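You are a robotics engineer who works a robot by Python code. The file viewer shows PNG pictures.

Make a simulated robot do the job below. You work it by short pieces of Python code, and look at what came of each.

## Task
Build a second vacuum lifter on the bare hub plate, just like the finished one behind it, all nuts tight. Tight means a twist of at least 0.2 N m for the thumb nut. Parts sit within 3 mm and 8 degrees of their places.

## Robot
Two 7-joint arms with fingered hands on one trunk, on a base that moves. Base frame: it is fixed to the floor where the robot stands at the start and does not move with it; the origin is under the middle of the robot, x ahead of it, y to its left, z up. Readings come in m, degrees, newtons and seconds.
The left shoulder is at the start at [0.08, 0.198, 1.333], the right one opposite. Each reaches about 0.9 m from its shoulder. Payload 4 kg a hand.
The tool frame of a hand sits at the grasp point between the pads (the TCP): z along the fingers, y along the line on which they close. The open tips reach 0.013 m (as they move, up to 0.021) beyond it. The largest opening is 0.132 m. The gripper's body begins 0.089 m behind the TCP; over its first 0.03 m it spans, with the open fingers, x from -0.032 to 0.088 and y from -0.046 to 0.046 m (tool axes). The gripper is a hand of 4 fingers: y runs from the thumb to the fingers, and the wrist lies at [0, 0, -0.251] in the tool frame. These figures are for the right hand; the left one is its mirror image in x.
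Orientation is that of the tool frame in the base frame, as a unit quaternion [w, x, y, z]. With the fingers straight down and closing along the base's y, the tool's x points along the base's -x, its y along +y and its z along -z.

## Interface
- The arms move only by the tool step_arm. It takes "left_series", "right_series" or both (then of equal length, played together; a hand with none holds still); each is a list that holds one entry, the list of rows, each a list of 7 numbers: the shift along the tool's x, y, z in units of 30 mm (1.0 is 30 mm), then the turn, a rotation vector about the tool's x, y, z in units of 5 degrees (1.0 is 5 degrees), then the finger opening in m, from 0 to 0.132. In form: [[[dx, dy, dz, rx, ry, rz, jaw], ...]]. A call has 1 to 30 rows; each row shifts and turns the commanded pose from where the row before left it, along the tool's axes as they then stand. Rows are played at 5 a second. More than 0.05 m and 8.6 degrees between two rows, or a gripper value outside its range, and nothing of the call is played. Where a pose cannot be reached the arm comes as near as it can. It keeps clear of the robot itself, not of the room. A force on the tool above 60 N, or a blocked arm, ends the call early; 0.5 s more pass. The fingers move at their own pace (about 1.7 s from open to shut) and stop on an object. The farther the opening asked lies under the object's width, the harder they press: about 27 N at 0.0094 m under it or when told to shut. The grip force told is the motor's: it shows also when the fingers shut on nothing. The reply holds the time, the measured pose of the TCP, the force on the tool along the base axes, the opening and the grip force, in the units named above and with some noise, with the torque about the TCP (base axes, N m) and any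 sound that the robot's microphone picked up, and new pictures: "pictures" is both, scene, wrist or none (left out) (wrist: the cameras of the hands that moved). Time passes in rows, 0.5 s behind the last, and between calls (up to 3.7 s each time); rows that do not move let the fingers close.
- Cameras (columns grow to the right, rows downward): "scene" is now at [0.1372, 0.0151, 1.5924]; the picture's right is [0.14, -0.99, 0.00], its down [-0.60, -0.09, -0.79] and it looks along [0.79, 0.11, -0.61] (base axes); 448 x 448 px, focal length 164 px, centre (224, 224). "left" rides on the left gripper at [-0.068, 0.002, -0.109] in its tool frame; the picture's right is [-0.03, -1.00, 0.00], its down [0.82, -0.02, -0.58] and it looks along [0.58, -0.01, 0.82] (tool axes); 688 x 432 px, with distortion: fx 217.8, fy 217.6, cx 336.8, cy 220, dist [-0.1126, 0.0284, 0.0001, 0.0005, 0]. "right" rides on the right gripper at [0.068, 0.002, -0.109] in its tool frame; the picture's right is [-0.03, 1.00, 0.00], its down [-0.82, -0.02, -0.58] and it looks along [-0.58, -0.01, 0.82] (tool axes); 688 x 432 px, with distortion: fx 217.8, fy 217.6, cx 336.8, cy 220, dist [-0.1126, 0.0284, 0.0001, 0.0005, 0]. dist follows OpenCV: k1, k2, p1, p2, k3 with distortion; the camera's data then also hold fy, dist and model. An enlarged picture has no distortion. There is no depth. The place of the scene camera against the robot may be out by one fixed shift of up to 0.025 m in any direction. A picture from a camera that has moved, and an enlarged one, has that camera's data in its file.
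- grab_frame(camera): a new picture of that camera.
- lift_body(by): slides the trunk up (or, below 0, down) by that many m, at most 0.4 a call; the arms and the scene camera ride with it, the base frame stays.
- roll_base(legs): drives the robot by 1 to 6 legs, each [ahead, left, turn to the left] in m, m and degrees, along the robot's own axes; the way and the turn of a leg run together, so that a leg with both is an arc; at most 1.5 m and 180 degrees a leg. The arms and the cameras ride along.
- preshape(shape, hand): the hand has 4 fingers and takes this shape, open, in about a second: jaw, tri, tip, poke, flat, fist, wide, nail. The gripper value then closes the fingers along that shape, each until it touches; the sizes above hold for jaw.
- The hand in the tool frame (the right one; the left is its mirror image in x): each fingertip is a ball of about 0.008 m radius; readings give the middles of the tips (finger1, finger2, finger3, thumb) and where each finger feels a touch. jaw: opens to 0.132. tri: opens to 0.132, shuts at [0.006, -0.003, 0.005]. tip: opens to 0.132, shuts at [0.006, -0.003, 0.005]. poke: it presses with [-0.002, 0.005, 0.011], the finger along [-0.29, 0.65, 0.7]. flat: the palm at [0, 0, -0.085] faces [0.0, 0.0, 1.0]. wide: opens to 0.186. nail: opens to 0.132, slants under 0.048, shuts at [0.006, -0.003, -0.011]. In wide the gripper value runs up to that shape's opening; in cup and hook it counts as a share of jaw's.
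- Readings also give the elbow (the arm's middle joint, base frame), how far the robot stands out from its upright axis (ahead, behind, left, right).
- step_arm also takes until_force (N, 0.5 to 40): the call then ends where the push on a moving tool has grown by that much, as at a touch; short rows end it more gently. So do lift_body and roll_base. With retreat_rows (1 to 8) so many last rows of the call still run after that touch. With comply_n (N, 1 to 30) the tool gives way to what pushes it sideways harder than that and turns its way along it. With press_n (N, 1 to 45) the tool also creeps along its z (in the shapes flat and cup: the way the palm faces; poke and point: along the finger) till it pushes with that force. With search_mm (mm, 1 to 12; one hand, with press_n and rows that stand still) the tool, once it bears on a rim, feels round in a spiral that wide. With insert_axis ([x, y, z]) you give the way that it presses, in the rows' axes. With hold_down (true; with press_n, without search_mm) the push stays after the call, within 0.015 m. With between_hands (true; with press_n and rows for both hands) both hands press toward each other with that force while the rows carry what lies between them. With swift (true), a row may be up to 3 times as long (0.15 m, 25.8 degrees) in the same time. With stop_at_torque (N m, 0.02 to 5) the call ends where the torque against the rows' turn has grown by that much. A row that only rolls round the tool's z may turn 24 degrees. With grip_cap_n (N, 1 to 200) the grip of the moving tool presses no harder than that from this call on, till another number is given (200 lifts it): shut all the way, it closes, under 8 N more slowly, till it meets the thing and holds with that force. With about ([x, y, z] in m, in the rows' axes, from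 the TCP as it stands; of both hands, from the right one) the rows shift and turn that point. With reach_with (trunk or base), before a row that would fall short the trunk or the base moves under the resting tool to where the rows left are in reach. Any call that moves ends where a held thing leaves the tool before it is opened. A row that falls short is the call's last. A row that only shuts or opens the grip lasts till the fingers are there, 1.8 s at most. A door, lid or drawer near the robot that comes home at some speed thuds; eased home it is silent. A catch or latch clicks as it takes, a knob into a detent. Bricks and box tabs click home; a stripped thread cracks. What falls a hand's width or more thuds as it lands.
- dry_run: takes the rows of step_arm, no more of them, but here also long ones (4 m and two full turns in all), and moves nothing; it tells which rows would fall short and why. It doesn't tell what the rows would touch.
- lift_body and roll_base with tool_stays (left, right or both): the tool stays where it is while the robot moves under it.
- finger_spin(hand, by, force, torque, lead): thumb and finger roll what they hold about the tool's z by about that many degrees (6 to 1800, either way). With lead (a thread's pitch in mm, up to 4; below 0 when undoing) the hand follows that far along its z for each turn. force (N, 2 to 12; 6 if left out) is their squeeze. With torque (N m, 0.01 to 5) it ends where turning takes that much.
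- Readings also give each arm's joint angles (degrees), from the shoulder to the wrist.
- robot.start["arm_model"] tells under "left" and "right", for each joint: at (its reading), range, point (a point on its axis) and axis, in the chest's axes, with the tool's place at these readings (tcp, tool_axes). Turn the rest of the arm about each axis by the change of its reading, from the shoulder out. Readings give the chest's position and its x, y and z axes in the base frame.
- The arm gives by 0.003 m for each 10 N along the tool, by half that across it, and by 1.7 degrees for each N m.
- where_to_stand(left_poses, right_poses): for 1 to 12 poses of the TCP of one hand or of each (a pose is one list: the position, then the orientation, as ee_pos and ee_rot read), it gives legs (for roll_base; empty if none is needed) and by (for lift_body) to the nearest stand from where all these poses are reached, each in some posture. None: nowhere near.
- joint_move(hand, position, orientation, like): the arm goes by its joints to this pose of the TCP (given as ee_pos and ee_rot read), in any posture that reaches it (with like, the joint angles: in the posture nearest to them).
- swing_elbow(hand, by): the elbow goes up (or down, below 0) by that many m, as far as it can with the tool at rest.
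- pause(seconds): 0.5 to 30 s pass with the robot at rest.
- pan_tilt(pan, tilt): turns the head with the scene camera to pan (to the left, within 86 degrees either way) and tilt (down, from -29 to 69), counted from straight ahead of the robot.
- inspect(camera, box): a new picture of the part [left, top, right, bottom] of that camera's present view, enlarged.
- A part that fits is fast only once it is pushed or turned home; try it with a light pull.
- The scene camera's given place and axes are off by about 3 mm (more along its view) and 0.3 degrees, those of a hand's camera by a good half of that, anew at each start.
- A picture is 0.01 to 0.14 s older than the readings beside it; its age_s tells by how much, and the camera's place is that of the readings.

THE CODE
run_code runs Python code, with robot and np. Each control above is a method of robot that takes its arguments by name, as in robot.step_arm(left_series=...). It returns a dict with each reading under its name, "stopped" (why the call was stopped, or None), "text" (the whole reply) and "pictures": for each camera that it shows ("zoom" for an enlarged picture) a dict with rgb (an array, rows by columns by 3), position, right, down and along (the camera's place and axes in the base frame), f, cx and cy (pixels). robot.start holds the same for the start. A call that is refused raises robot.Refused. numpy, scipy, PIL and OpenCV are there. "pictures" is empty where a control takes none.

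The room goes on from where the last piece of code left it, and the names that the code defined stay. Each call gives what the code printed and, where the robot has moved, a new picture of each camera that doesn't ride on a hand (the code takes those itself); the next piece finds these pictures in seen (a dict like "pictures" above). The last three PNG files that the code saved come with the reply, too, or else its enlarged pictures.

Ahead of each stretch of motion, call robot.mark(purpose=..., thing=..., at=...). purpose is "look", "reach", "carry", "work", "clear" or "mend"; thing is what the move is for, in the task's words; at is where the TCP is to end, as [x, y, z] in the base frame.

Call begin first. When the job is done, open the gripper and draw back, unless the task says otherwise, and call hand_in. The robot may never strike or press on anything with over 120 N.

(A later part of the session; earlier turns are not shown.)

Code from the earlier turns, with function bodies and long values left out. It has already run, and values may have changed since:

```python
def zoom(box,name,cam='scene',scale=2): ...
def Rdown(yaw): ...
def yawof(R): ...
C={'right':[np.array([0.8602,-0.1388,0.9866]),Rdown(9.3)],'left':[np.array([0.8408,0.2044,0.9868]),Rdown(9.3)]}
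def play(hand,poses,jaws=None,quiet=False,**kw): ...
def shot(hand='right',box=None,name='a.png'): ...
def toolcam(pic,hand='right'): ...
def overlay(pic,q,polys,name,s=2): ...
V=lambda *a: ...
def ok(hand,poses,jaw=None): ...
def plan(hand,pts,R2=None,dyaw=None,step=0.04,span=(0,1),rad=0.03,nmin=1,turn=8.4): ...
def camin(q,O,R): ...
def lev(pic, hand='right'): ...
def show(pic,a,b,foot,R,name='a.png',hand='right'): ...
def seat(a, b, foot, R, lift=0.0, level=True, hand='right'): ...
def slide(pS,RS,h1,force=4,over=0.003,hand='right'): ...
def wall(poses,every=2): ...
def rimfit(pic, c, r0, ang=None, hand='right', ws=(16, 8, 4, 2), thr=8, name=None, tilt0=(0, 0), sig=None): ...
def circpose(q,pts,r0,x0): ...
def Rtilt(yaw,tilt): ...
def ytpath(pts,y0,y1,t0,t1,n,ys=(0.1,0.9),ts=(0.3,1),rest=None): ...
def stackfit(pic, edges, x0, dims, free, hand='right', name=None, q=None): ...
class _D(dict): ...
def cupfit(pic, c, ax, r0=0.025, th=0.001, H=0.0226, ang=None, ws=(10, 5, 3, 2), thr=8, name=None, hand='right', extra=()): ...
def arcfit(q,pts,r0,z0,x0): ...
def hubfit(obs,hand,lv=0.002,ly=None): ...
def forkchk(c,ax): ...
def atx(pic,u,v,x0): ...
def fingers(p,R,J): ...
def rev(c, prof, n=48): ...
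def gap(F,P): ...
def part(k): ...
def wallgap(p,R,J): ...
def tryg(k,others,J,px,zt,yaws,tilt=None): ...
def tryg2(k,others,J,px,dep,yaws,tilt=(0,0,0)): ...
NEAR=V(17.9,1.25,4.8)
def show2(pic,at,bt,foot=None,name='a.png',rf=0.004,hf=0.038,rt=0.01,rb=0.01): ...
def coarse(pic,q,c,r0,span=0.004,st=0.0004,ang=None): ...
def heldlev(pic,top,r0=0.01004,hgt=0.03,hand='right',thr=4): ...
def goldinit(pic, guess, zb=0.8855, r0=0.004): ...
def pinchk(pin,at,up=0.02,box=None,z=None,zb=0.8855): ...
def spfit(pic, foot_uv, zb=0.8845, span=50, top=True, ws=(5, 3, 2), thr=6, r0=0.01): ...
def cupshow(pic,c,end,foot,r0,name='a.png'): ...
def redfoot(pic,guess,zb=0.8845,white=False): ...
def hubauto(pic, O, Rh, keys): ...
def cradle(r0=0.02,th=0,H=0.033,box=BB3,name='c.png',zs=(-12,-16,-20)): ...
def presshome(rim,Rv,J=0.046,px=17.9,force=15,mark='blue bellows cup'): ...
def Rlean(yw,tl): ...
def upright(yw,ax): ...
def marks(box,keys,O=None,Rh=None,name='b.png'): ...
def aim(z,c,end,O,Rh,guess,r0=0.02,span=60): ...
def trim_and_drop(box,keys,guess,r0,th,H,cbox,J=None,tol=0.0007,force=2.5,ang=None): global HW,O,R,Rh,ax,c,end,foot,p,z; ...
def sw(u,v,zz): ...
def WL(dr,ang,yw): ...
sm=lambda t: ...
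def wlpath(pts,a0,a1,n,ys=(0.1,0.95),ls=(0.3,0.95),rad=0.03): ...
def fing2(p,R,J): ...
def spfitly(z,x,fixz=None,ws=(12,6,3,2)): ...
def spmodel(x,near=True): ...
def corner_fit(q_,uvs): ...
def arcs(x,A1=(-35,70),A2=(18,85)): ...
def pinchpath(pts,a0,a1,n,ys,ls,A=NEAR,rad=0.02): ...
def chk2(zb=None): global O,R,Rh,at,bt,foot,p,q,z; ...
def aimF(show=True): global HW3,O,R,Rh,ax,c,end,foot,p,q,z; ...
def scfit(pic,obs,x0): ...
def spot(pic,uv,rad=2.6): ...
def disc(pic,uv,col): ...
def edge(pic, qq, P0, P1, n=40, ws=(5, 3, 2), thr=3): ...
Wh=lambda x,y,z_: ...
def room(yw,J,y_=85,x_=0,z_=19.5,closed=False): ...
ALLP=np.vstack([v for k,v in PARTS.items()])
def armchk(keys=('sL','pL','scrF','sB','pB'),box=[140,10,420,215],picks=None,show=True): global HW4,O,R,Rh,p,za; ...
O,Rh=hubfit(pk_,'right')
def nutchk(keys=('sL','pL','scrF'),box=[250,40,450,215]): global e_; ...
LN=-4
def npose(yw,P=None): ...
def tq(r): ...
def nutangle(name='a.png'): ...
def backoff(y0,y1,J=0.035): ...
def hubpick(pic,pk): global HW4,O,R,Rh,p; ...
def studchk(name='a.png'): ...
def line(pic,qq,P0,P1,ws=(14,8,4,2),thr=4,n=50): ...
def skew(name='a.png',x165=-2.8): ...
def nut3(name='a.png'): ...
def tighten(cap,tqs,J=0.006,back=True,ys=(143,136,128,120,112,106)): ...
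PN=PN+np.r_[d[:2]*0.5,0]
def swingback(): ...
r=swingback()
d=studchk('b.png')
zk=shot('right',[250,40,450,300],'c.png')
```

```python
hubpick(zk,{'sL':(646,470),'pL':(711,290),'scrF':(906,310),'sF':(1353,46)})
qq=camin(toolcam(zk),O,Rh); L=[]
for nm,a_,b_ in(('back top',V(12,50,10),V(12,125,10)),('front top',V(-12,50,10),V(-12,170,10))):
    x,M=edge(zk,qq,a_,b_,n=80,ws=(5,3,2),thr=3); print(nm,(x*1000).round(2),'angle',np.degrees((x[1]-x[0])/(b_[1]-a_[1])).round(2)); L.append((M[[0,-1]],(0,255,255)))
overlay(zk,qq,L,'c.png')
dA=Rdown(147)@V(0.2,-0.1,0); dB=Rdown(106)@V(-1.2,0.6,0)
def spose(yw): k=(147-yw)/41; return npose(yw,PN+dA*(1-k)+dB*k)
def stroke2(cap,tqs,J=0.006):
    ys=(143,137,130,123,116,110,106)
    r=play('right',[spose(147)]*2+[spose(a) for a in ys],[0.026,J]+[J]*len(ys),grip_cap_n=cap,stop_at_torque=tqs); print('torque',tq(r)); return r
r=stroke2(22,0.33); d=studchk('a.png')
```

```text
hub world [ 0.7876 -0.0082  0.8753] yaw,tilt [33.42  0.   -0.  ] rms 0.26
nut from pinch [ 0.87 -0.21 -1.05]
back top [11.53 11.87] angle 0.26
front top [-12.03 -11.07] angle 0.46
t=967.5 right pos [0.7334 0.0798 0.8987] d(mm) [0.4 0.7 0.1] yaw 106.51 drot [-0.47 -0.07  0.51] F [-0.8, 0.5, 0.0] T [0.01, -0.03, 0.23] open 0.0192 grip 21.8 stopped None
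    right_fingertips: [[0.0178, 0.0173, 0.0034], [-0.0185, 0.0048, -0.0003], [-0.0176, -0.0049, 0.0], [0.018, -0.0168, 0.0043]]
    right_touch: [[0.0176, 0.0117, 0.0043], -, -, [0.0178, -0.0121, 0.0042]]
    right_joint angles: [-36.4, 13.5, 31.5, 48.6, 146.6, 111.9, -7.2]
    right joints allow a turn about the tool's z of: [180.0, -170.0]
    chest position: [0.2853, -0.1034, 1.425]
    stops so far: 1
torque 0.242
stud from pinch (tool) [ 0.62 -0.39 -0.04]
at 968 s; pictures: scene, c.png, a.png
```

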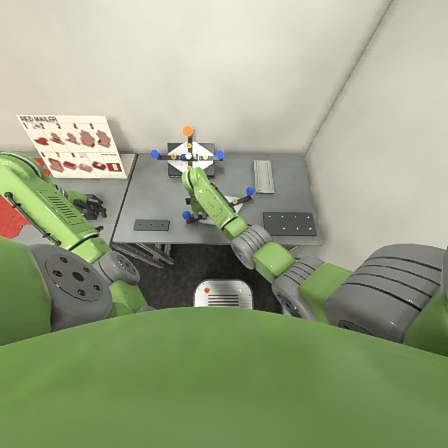

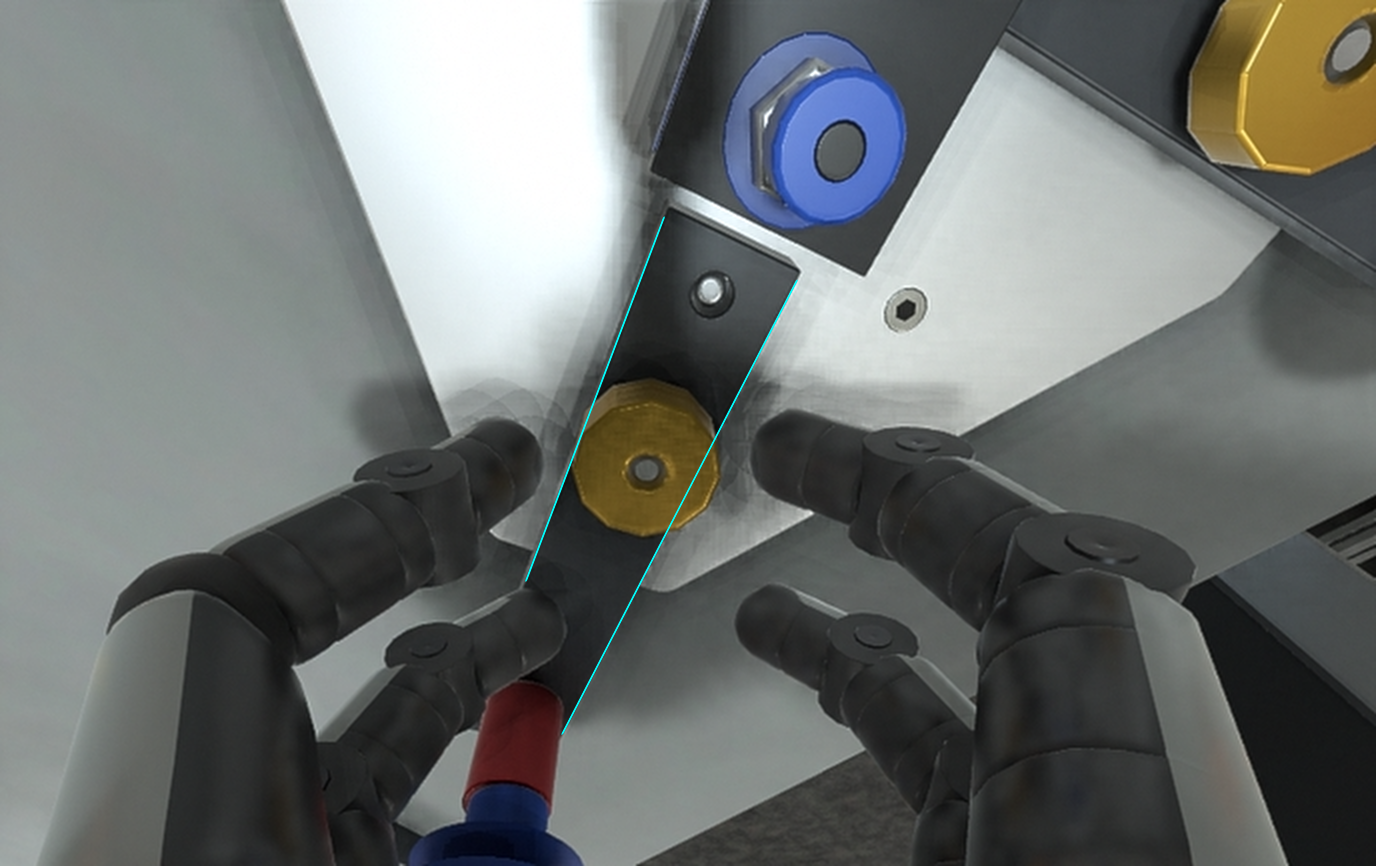

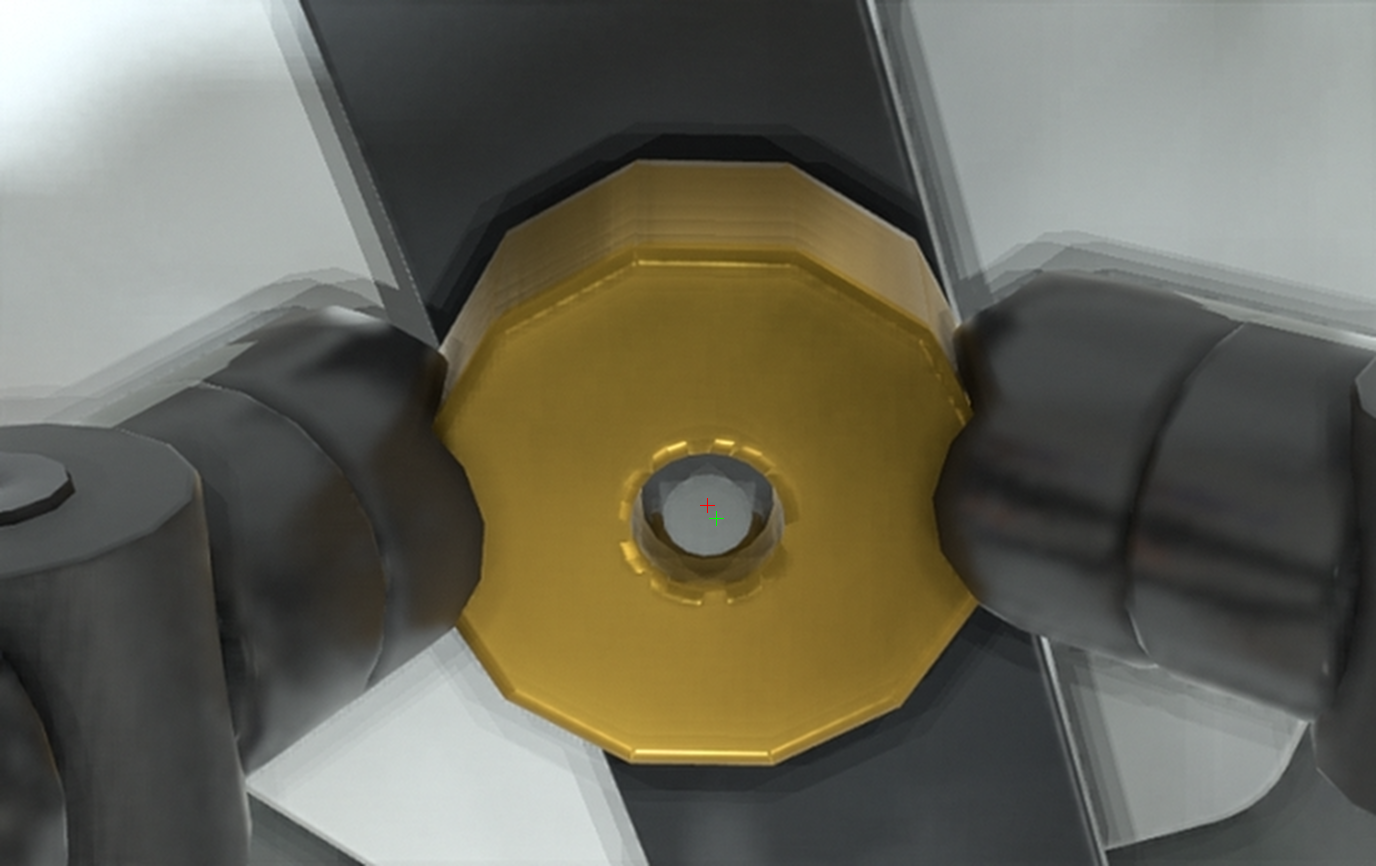

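```python
r=swingback(); d=studchk('b.png')
e_=C['right'][1].T@d
if abs(e_[0]-0.001)<0.0012 and abs(e_[1])<0.0012:
    r=stroke2(27,0.36,J=0.0); d=studchk('a.png')
```

```text
t=970.6 right pos [0.7254 0.0736 0.8984] d(mm) [ 1.9  2.  -0.2] yaw 146.98 drot [-0.42 -0.65 -0.02] F [-0.6, 0.4, 0.4] T [0.01, -0.03, 0.01] open 0.0368 grip 0.1 stopped None
    right_fingertips: [[0.0178, 0.0263, 0.0053], [-0.0187, 0.0257, 0.0057], [-0.0172, -0.0263, 0.0049], [0.0182, -0.0264, 0.0052]]
    right_joint angles: [-36.4, 12.2, 35.5, 44.7, 145.8, 113.7, -48.7]
    right joints allow a turn about the tool's z of: [220.0, -130.0]
    chest position: [0.285, -0.1034, 1.425]
    stops so far: 1
stud from pinch (tool) [-0.4   0.94  0.03]
at 971 s; pictures: scene, b.png
```

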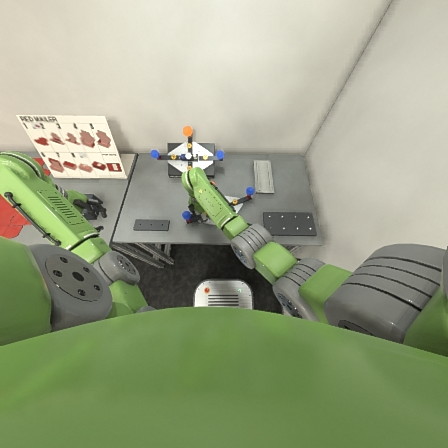

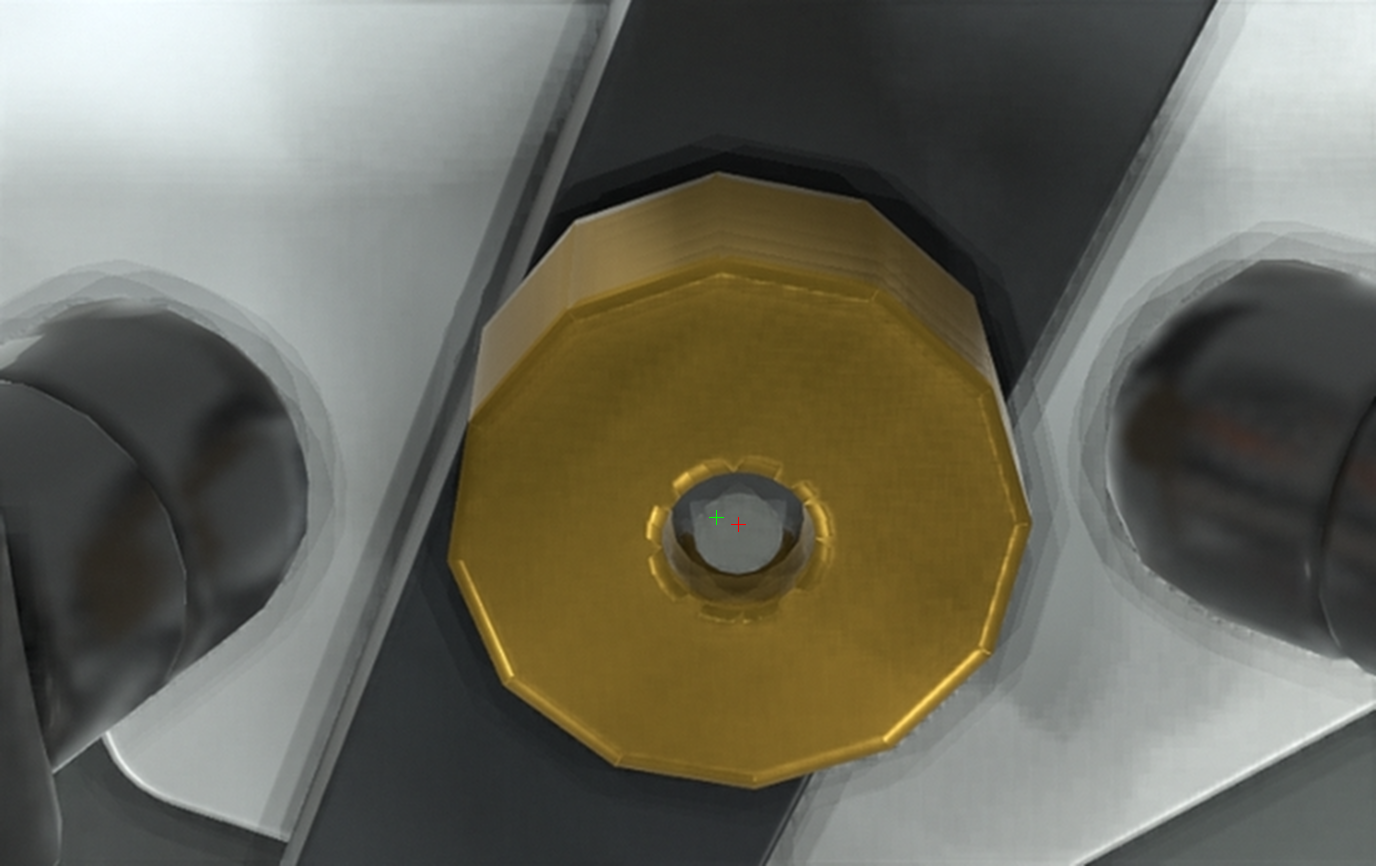

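```python
dA=Rdown(147)@V(-1.0,0.6,0); dB=Rdown(106)@V(-1.6,0.4,0)
r=stroke2(27,0.36,J=0.0); d=studchk('a.png')
```

```text
t=973.4 right pos [0.7335 0.0805 0.8978] d(mm) [ 0.5  0.9 -0.8] yaw 106.51 drot [-0.19 -0.28  0.5 ] F [0.6, 0.4, 0.2] T [0.02, -0.04, 0.23] open 0.0143 grip 26.8 stopped None
    right_fingertips: [[0.0179, 0.0162, 0.0043], [-0.0186, 0.0036, 0.0041], [-0.0178, -0.0048, 0.0049], [0.0171, -0.0166, 0.0036]]
    right_touch: [[0.0185, 0.0111, 0.0041], -, -, [0.018, -0.0126, 0.0041]]
    right_joint angles: [-36.4, 13.5, 30.8, 49.5, 146.8, 111.8, -7.1]
    right joints allow a turn about the tool's z of: [180.0, -170.0]
    chest position: [0.2852, -0.1033, 1.425]
    stops so far: 1
torque 0.218
stud from pinch (tool) [ 1.08 -0.87 -0.07]
at 973 s; pictures: scene, a.png
```

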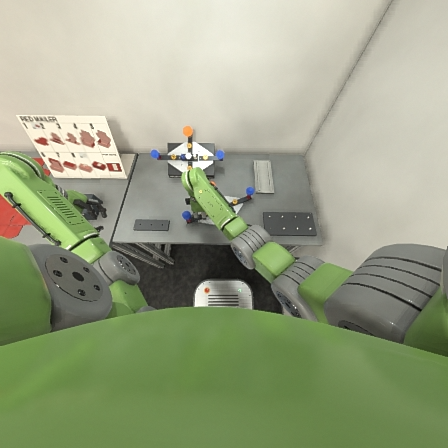

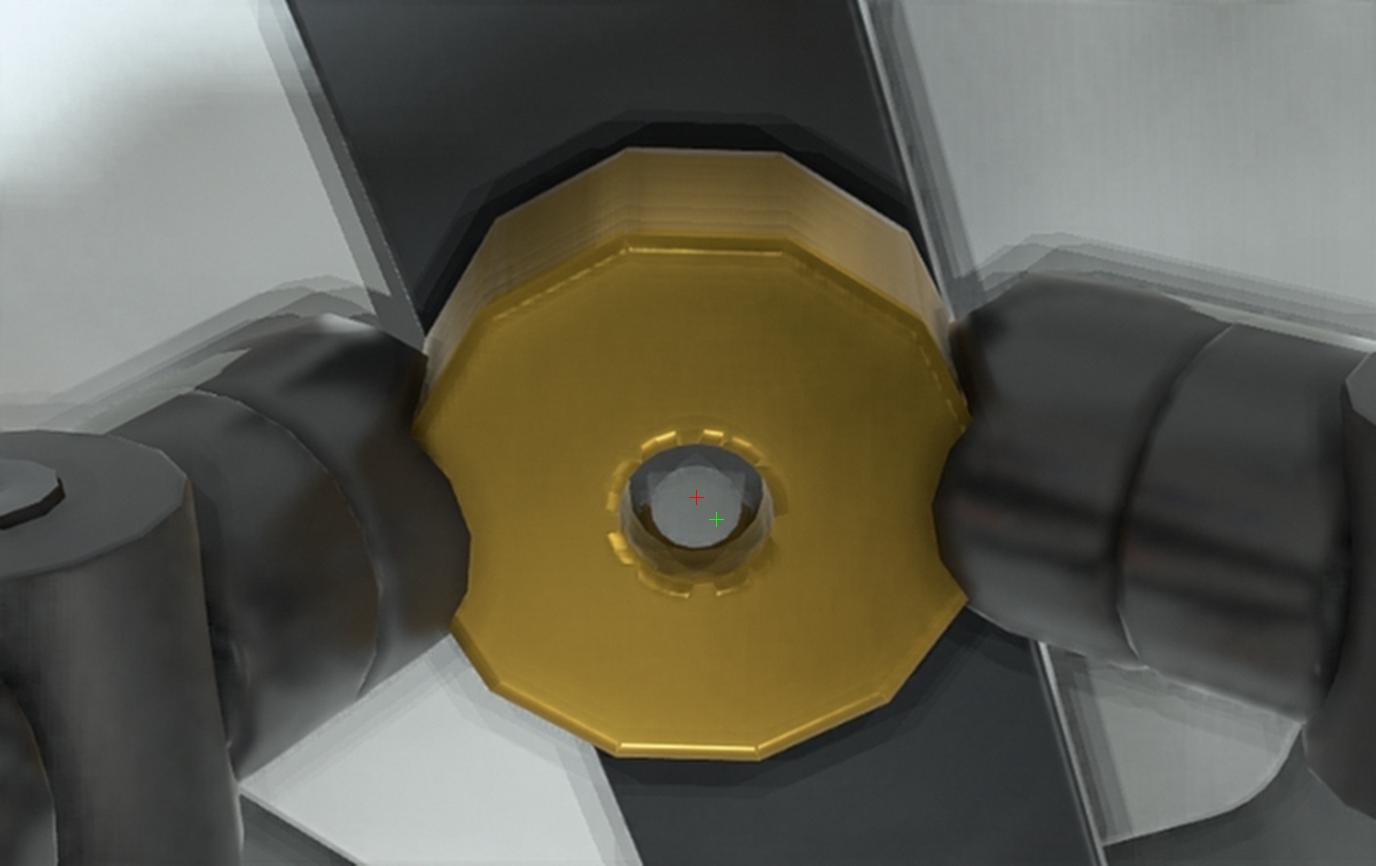

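```python
def swingback(y1=149):
    r=play('right',[C['right']],0.035,quiet=True); y0=yawof(C['right'][1]); n=max(1,int(np.ceil((y1-y0)/8.3)))
    return play('right',[spose(y0+(y1-y0)*(i+1)/n) for i in range(n)]+[spose(y1)],0.035,quiet=True)
r=swingback(); d=studchk('b.png'); e_=C['right'][1].T@d
dA=dA+Rdown(147)@np.r_[(e_[:2]-[0.0009,0])*0.6,0]; dB=Rdown(106)@V(-1.4,0,0)
def brisk(tqs=0.38,y0=149,y1=104):
    r=play('right',[spose(y0)]*3,[0.026,0.005,0.005],grip_cap_n=40,quiet=True); print('closed',r['right_grasp_force'],r['right_opening'],'torque',tq(r))
    r=play('right',[spose((y0+y1)/2),spose(y1),spose(y1)],0.005,swift=True,stop_at_torque=tqs); print('torque',tq(r)); return r
r=brisk(); d=studchk('a.png')
```

```text
stud from pinch (tool) [ 0.15 -1.1  -0.01]
closed 26.7 0.0223 torque 0.115
t=979.5 right pos [0.734  0.0813 0.901 ] d(mm) [-0.1  1.7  2.4] yaw 104.47 drot [-0.31 -0.14  0.47] F [-1.7, 1.5, -0.7] T [0.09, 0.05, 0.34] open 0.0214 grip 27.0 stopped None
    right_fingertips: [[0.0187, 0.0169, 0.0037], [-0.0178, 0.0048, -0.0013], [-0.0179, -0.0051, -0.0004], [0.0177, -0.0173, 0.0041]]
    right_touch: [[0.0173, 0.013, 0.0044], -, -, [0.0188, -0.0122, 0.004]]
    right_joint angles: [-36.4, 13.9, 30.0, 50.2, 146.2, 112.5, -5.4]
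    right joints allow a turn about the tool's z of: [180.0, -170.0]
    chest position: [0.284, -0.1025, 1.4247]
    stops so far: 1
torque 0.365
stud from pinch (tool) [ 1.66 -0.   -0.1 ]
at 979 s; pictures: scene, b.png, a.png
```

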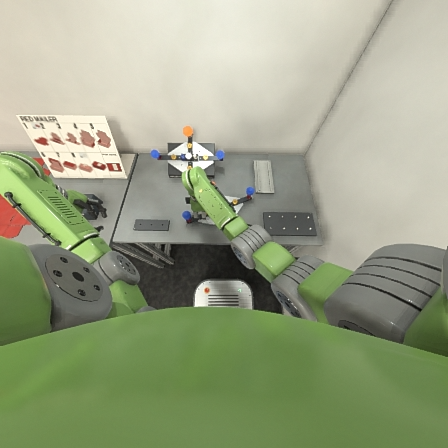

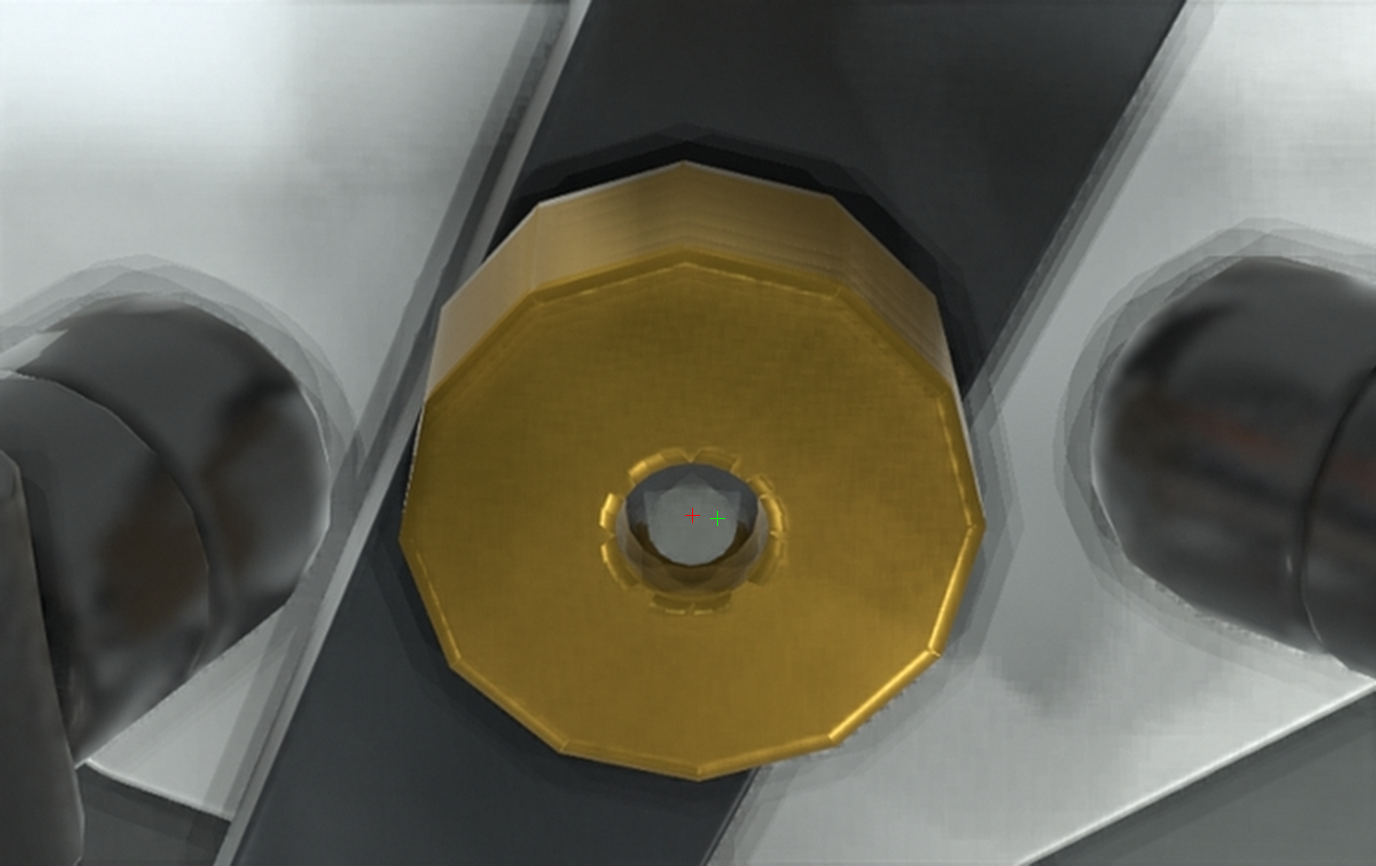

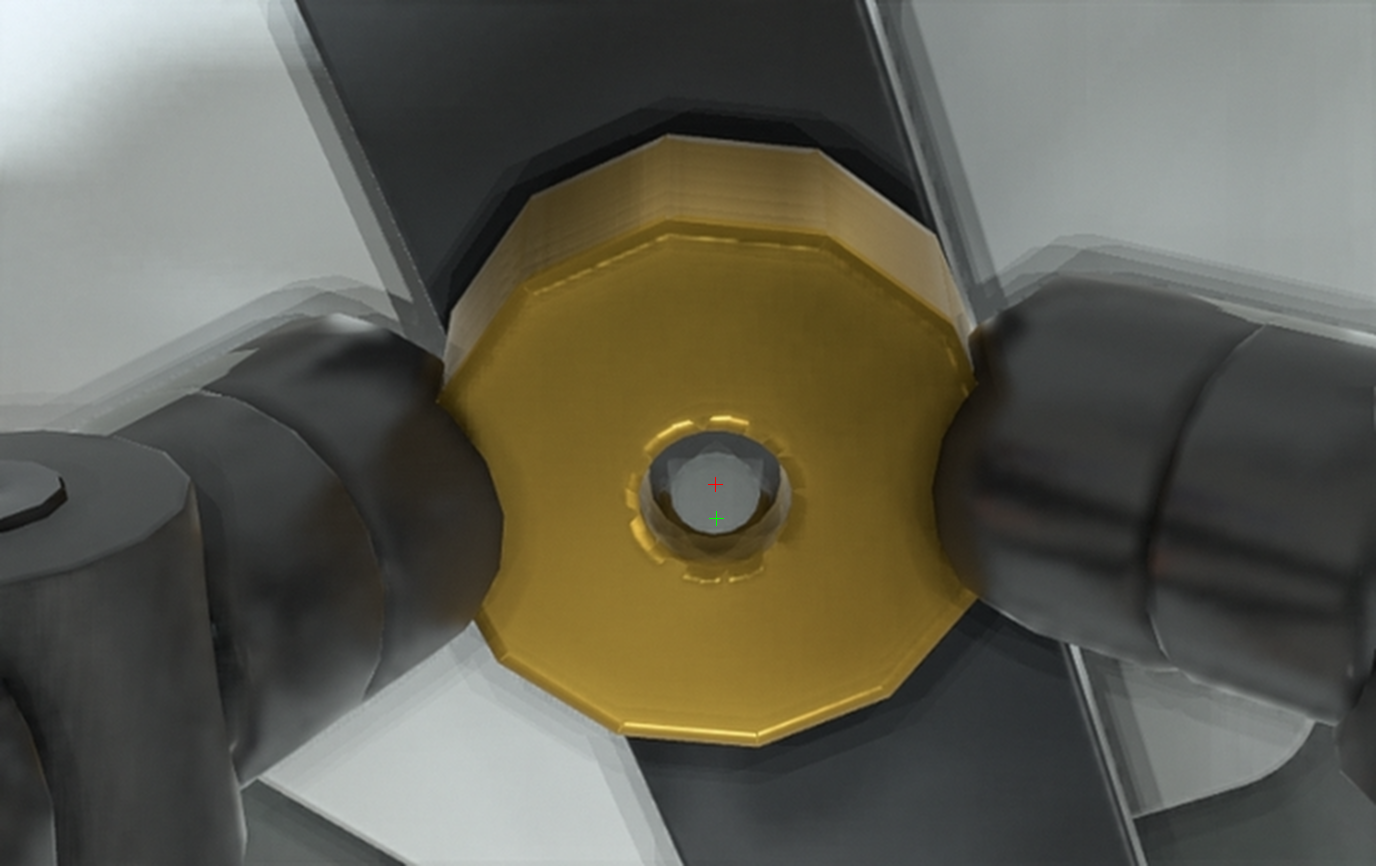

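```python
print(ALLP)
print(PN,dA,dB,LN,NEAR)
print(spose(104),spose(115))
```

```text
[[0.7003 0.1287 0.9148]
 [0.7002 0.1299 0.9148]
 [0.7    0.131  0.9148]
 ...
 [0.8863 0.0516 0.9324]
 [0.8866 0.0526 0.9324]
 [0.8868 0.0536 0.9324]]
[0.7375 0.061  0.8926] [-0.0012  0.0008  0.    ] [-0.0004  0.0013  0.    ] -4 [0.0179 0.0013 0.0048]
(array([0.7341, 0.0796, 0.8986]), array([[ 0.2413, -0.9703, -0.0169],
       [-0.9679, -0.2419,  0.0677],
       [-0.0698,  0.    , -0.9976]])) (array([0.7307, 0.0786, 0.8986]), array([[ 0.4216, -0.9063, -0.0295],
       [-0.9041, -0.4226,  0.0632],
       [-0.0698,  0.    , -0.9976]]))
at 979 s; pictures: none, as the robot has not moved
```

```python
p0,R0=C['right']
for J in (0.0214,0.03,0.035):
    for yw in (104,110,115,123):
        p,R=spose(yw)
        out=[]
        for dz in (0,0.01,0.02,0.04,0.06,0.08):
            F,B=fing2(p+np.array([0,0,dz+0.0024]),R,J)
            hi=ALLP[ALLP[:,2]>0.905]
            out.append(gap(F,hi))
        print(J,yw,out)
```

```text
0.0214 104 [13.1, 11.2, 9.4, 9.2, 15.2, 28.3]
0.0214 110 [18.4, 15.3, 13.6, 13.3, 16.3, 29.0]
0.0214 115 [22.9, 19.1, 17.5, 17.0, 17.8, 30.0]
0.0214 123 [29.1, 25.8, 24.2, 20.4, 21.0, 32.3]
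0.03 104 [14.0, 11.9, 10.1, 9.9, 14.3, 27.8]
0.03 110 [19.7, 16.8, 15.1, 14.7, 16.3, 29.0]
0.03 115 [24.4, 21.1, 19.5, 17.5, 18.3, 30.4]
0.03 123 [31.5, 28.4, 25.8, 22.0, 22.5, 33.4]
0.035 104 [14.7, 12.6, 10.8, 10.6, 14.1, 27.6]
0.035 110 [20.4, 17.7, 16.1, 15.4, 16.4, 29.1]
0.035 115 [25.2, 22.3, 20.8, 18.1, 18.9, 30.8]
0.035 123 [32.9, 30.0, 26.8, 23.1, 23.5, 34.1]
at 979 s; pictures: none, as the robot has not moved
```

```python
robot.mark(purpose='clear',thing='left thumb nut',at=[0.635,-0.27,1.06])
r=play('right',[(C['right'][0].copy(),C['right'][1].copy())],0.035)
print(r.get('right_touch'),r['right_fingertips'])
```

```text
t=981.0 right pos [0.7348 0.0798 0.9008] d(mm) [0.7 0.2 2.2] yaw 104.21 drot [-0.43 -0.47  0.21] F [-0.2, 0.9, -1.0] T [-0.04, -0.02, 0.02] open 0.0347 grip 0.1 stopped None
    right_mean force: [-0.8, 0.39, -0.66]
    right_fingertips: [[0.0183, 0.0256, 0.0051], [-0.018, 0.0253, 0.0046], [-0.0183, -0.024, 0.0045], [0.0185, -0.0251, 0.0051]]
    right_joint angles: [-36.4, 13.9, 30.2, 50.2, 145.9, 112.6, -5.3]
    right joints allow a turn about the tool's z of: [180.0, -170.0]
    chest position: [0.2846, -0.104, 1.4261]
    stops so far: 1
None [[0.0183, 0.0256, 0.0051], [-0.018, 0.0253, 0.0046], [-0.0183, -0.024, 0.0045], [0.0185, -0.0251, 0.0051]]
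at 981 s; pictures: scene
```

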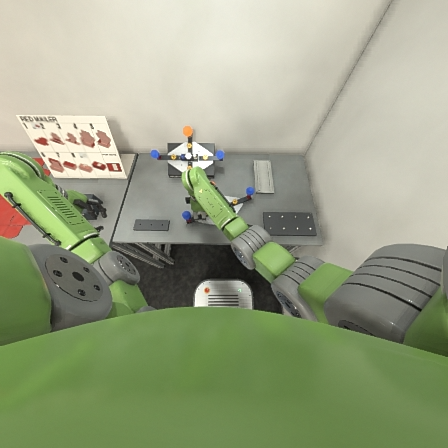

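```python
p0,R0=C['right']
up=np.array([p0[0],p0[1],1.03]); pe=np.array([0.635,-0.27,1.06])
for yaw in (104,90,80):
    P=plan('right',[up,pe],Rdown(yaw),dyaw=yaw-104,span=(0.3,1),step=0.035,rad=0.03)
    g=[(gap(fing2(p,R,0.035)[0],ALLP[ALLP[:,2]>0.905]),gap(fing2(p,R,0.035)[1],ALLP)) for p,R in P]
    print(yaw,len(P),ok('right',P,0.035),g)
print(np.array([p for p,R in P]))
```

```text
104 16 True [(12.8, 62.0), (9.5, 82.3), (17.9, 114.3), (47.0, 147.3), (78.0, 176.7), (96.3, 185.0), (87.4, 183.7), (89.4, 187.2), (91.9, 189.8), (96.4, 193.7), (100.3, 200.9), (113.2, 212.5), (133.5, 227.9), (158.6, 246.5), (177.1, 260.4), (186.7, 267.8)]
90 16 True [(12.8, 62.0), (9.5, 82.3), (17.9, 114.3), (47.0, 147.3), (78.0, 176.7), (96.4, 184.8), (87.5, 183.8), (89.2, 187.1), (91.9, 189.8), (96.1, 193.7), (101.0, 200.9), (114.8, 212.6), (135.9, 228.0), (161.7, 246.6), (180.6, 260.5), (190.4, 267.8)]
80 16 True [(12.8, 62.0), (9.5, 82.3), (17.9, 114.3), (47.0, 147.3), (78.0, 176.7), (96.6, 184.7), (87.7, 183.8), (89.1, 186.9), (91.9, 189.7), (96.0, 193.7), (101.6, 201.0), (116.2, 212.6), (138.0, 228.0), (164.5, 246.6), (183.8, 260.5), (193.8, 267.8)]
[[ 0.7341  0.0796  0.9102]
 [ 0.7341  0.0796  0.9333]
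 [ 0.7341  0.0796  0.968 ]
 [ 0.7341  0.0795  1.0027]
 [ 0.7292  0.0624  1.0299]
 [ 0.7199  0.0294  1.0343]
 [ 0.7105 -0.0039  1.0372]
 [ 0.701  -0.0371  1.04  ]
 [ 0.6916 -0.0704  1.0429]
 [ 0.6822 -0.1037  1.0457]
 [ 0.6727 -0.1369  1.0486]
 [ 0.6633 -0.1702  1.0514]
 [ 0.6539 -0.2035  1.0543]
 [ 0.6444 -0.2367  1.0571]
 [ 0.6381 -0.2589  1.059 ]
 [ 0.635  -0.27    1.06  ]]
at 981 s; pictures: scene
```

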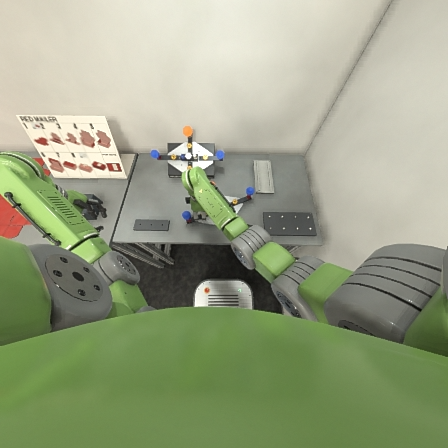

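```python
P=plan('right',[up,pe],Rdown(104),dyaw=0,span=(0.3,1),step=0.035,rad=0.03)
r=play('right',P,0.035)
print(r['text'][:200])
z=zoom([180,175,258,238],'a.png','scene')
z2=zoom([140,115,236,195],'b.png','scene')
```

```text
t=985.3 right pos [ 0.635  -0.2661  1.0623] d(mm) [0.  3.9 2.3] yaw 103.97 drot [-0.28 -0.36 -0.03] F [0.0, -0.1, 0.3] T [-0.01, 0.0, -0.01] open 0.0352 grip 0.1 stopped None
    right_fingertips: [[0.0183, 0.0256, 0.0051], [-0.018, 0.0253, 0.0046], [-0.0178, -0.0252, 0.005], [0.0185, -0.0251, 0.0051]]
    right_joint angles: [4.3, -62.3, 85.7, 93.8, 110.1, 158.9, -78.7]
    right joints allow a turn about the tool's z of: [250.0, -100.0]
    chest position: [0.2846, -0.104, 1.4249]
    stops so far: 1
t: 985.3
left_ee_pos: [0.5524, 0.3921, 1.0877]
left_ee_rot: [0.001, 0.766, -0.643, 0.004]
left_ft_force: [0.4, -0.1, 0.9]
left_ft_torque: [0.02, 0.0, 0.01]
left_opening: 0.0306
left_grasp_force: 0.1
l
at 985 s; pictures: scene, a.png, b.png
```

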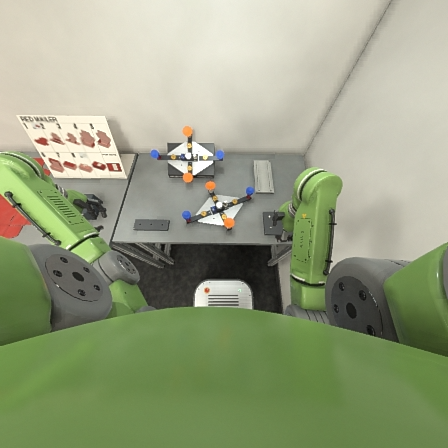

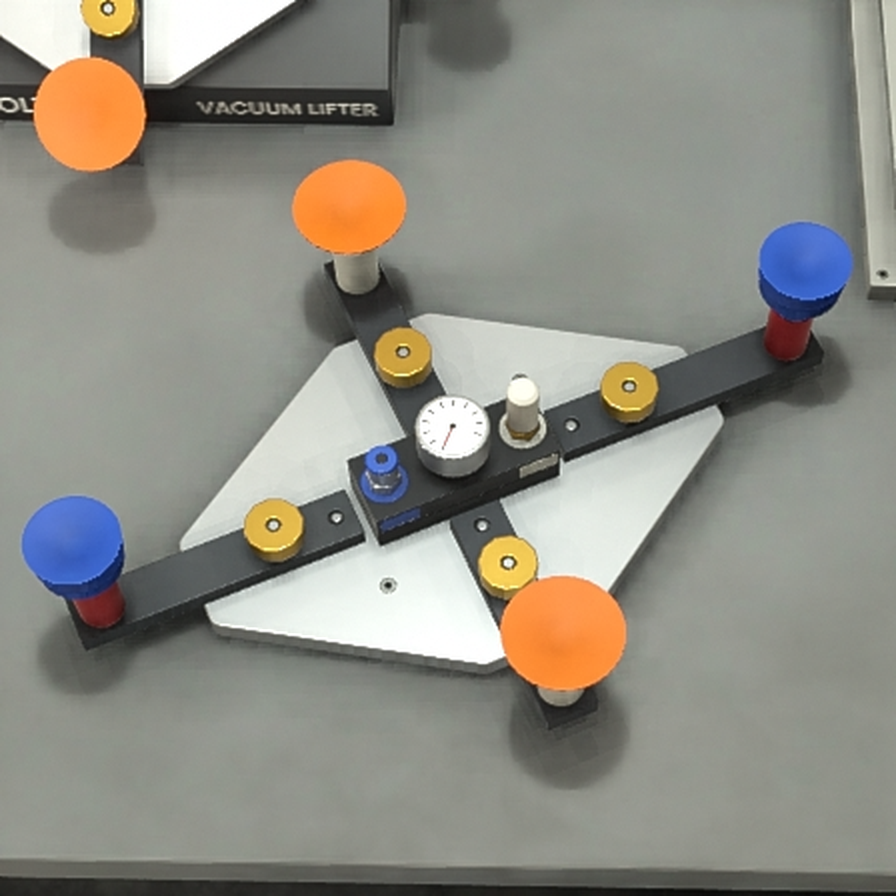

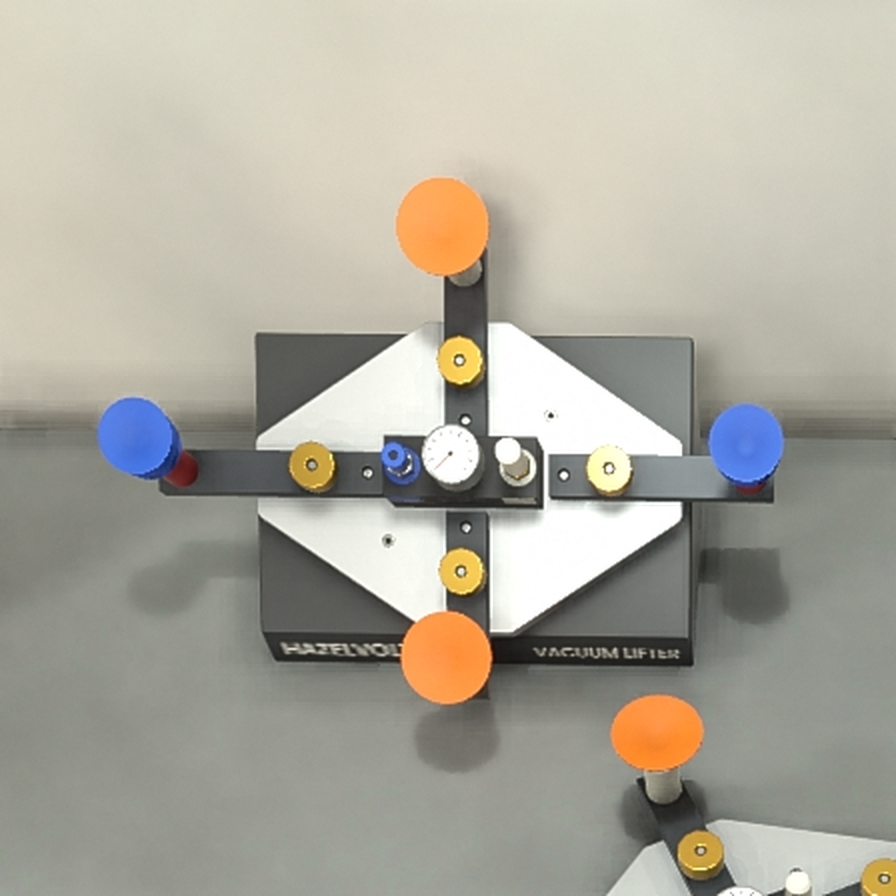

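```python
def bp(p,u,v,zz,s=2):
    u=(u+0.5)/s-0.5; v=(v+0.5)/s-0.5
    d=np.array(p['along'])+np.array(p['right'])*(u-p['cx'])/p['f']+np.array(p['down'])*(v-p['cy'])/p['f']
    o=np.array(p['position']); return o+d*(zz-o[2])/d[2]
print(z['rgb'].shape)
nuts={'L':(274,525),'R':(629,386),'B':(402,352),'F':(509,563)}
N={k:bp(z,*v,0.893) for k,v in nuts.items()}
c=np.mean(list(N.values()),axis=0); ey=(N['L']-N['R']); ey/=np.linalg.norm(ey); ex=np.cross(ey,[0,0,1])
print('centre',c,'yaw',np.degrees(np.arctan2(ex[1],ex[0])))
for k,v in N.items(): print('nut',k,np.round([(v-c)@ex*1000,(v-c)@ey*1000],1))
for k,(uv,zz) in {'L':((73,539),0.948),'R':((805,261),0.948),'B':((349,206),0.938),'F':((564,631),0.938)}.items():
    v=bp(z,*uv,zz); print('cup',k,np.round([(v-c)@ex*1000,(v-c)@ey*1000],1))
za=zoom([180,200,222,232],'a.png','scene')
zb=zoom([200,195,236,225],'b.png','scene')
```

```text
(448, 448, 3)
centre [0.8007 0.0031 0.893 ] yaw 33.57617806418167
nut L [ 0.1 87.8]
nut R [  0.1 -88.1]
nut B [60.1  0.2]
nut F [-60.3   0. ]
cup L [ -1.4 170.6]
cup R [  -3.3 -169. ]
cup B [114.2   1. ]
cup F [-118.2    1.7]
at 985 s; pictures: a.png, b.png
```

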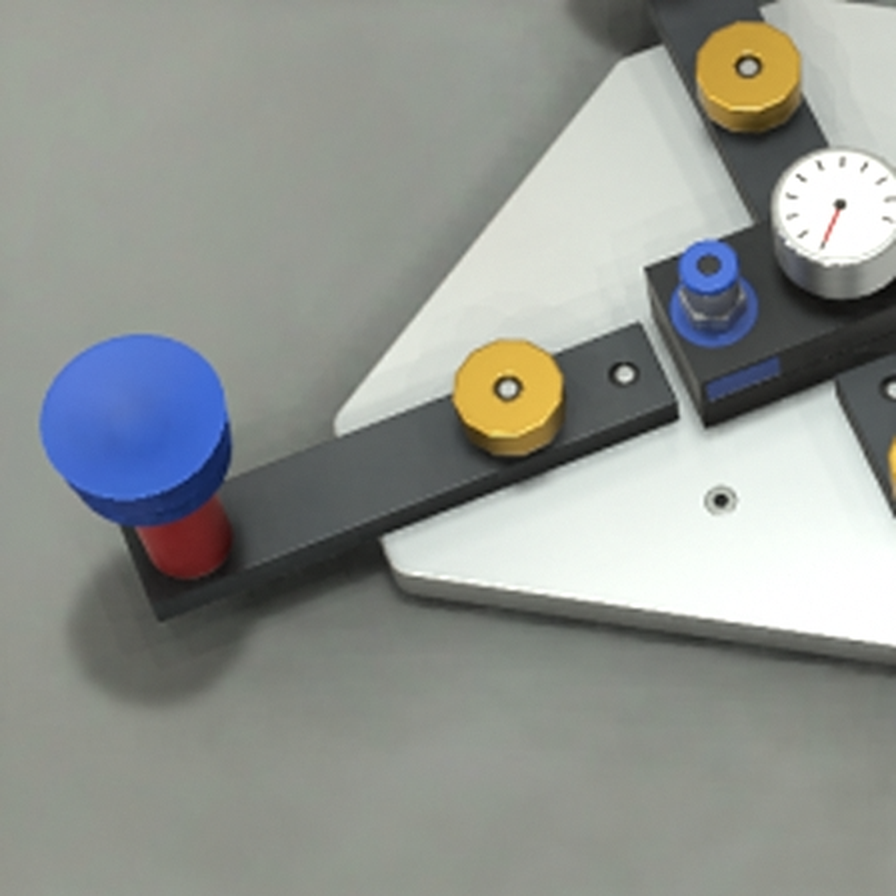

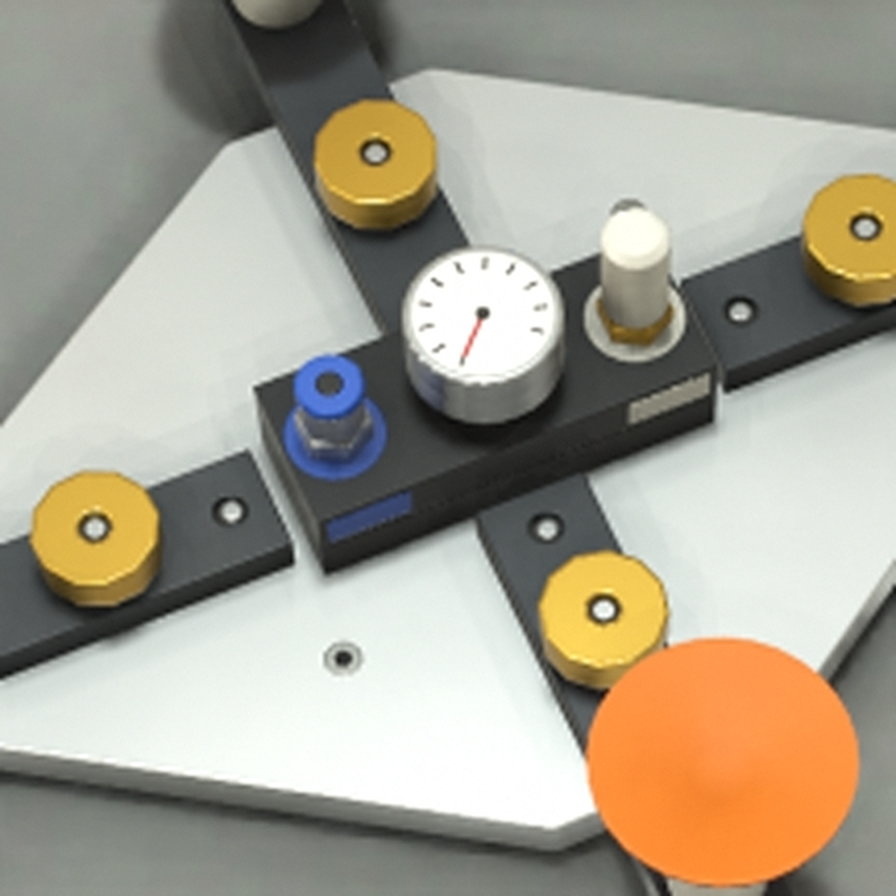

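Request:
hand_in()

```text
Handed in.
```

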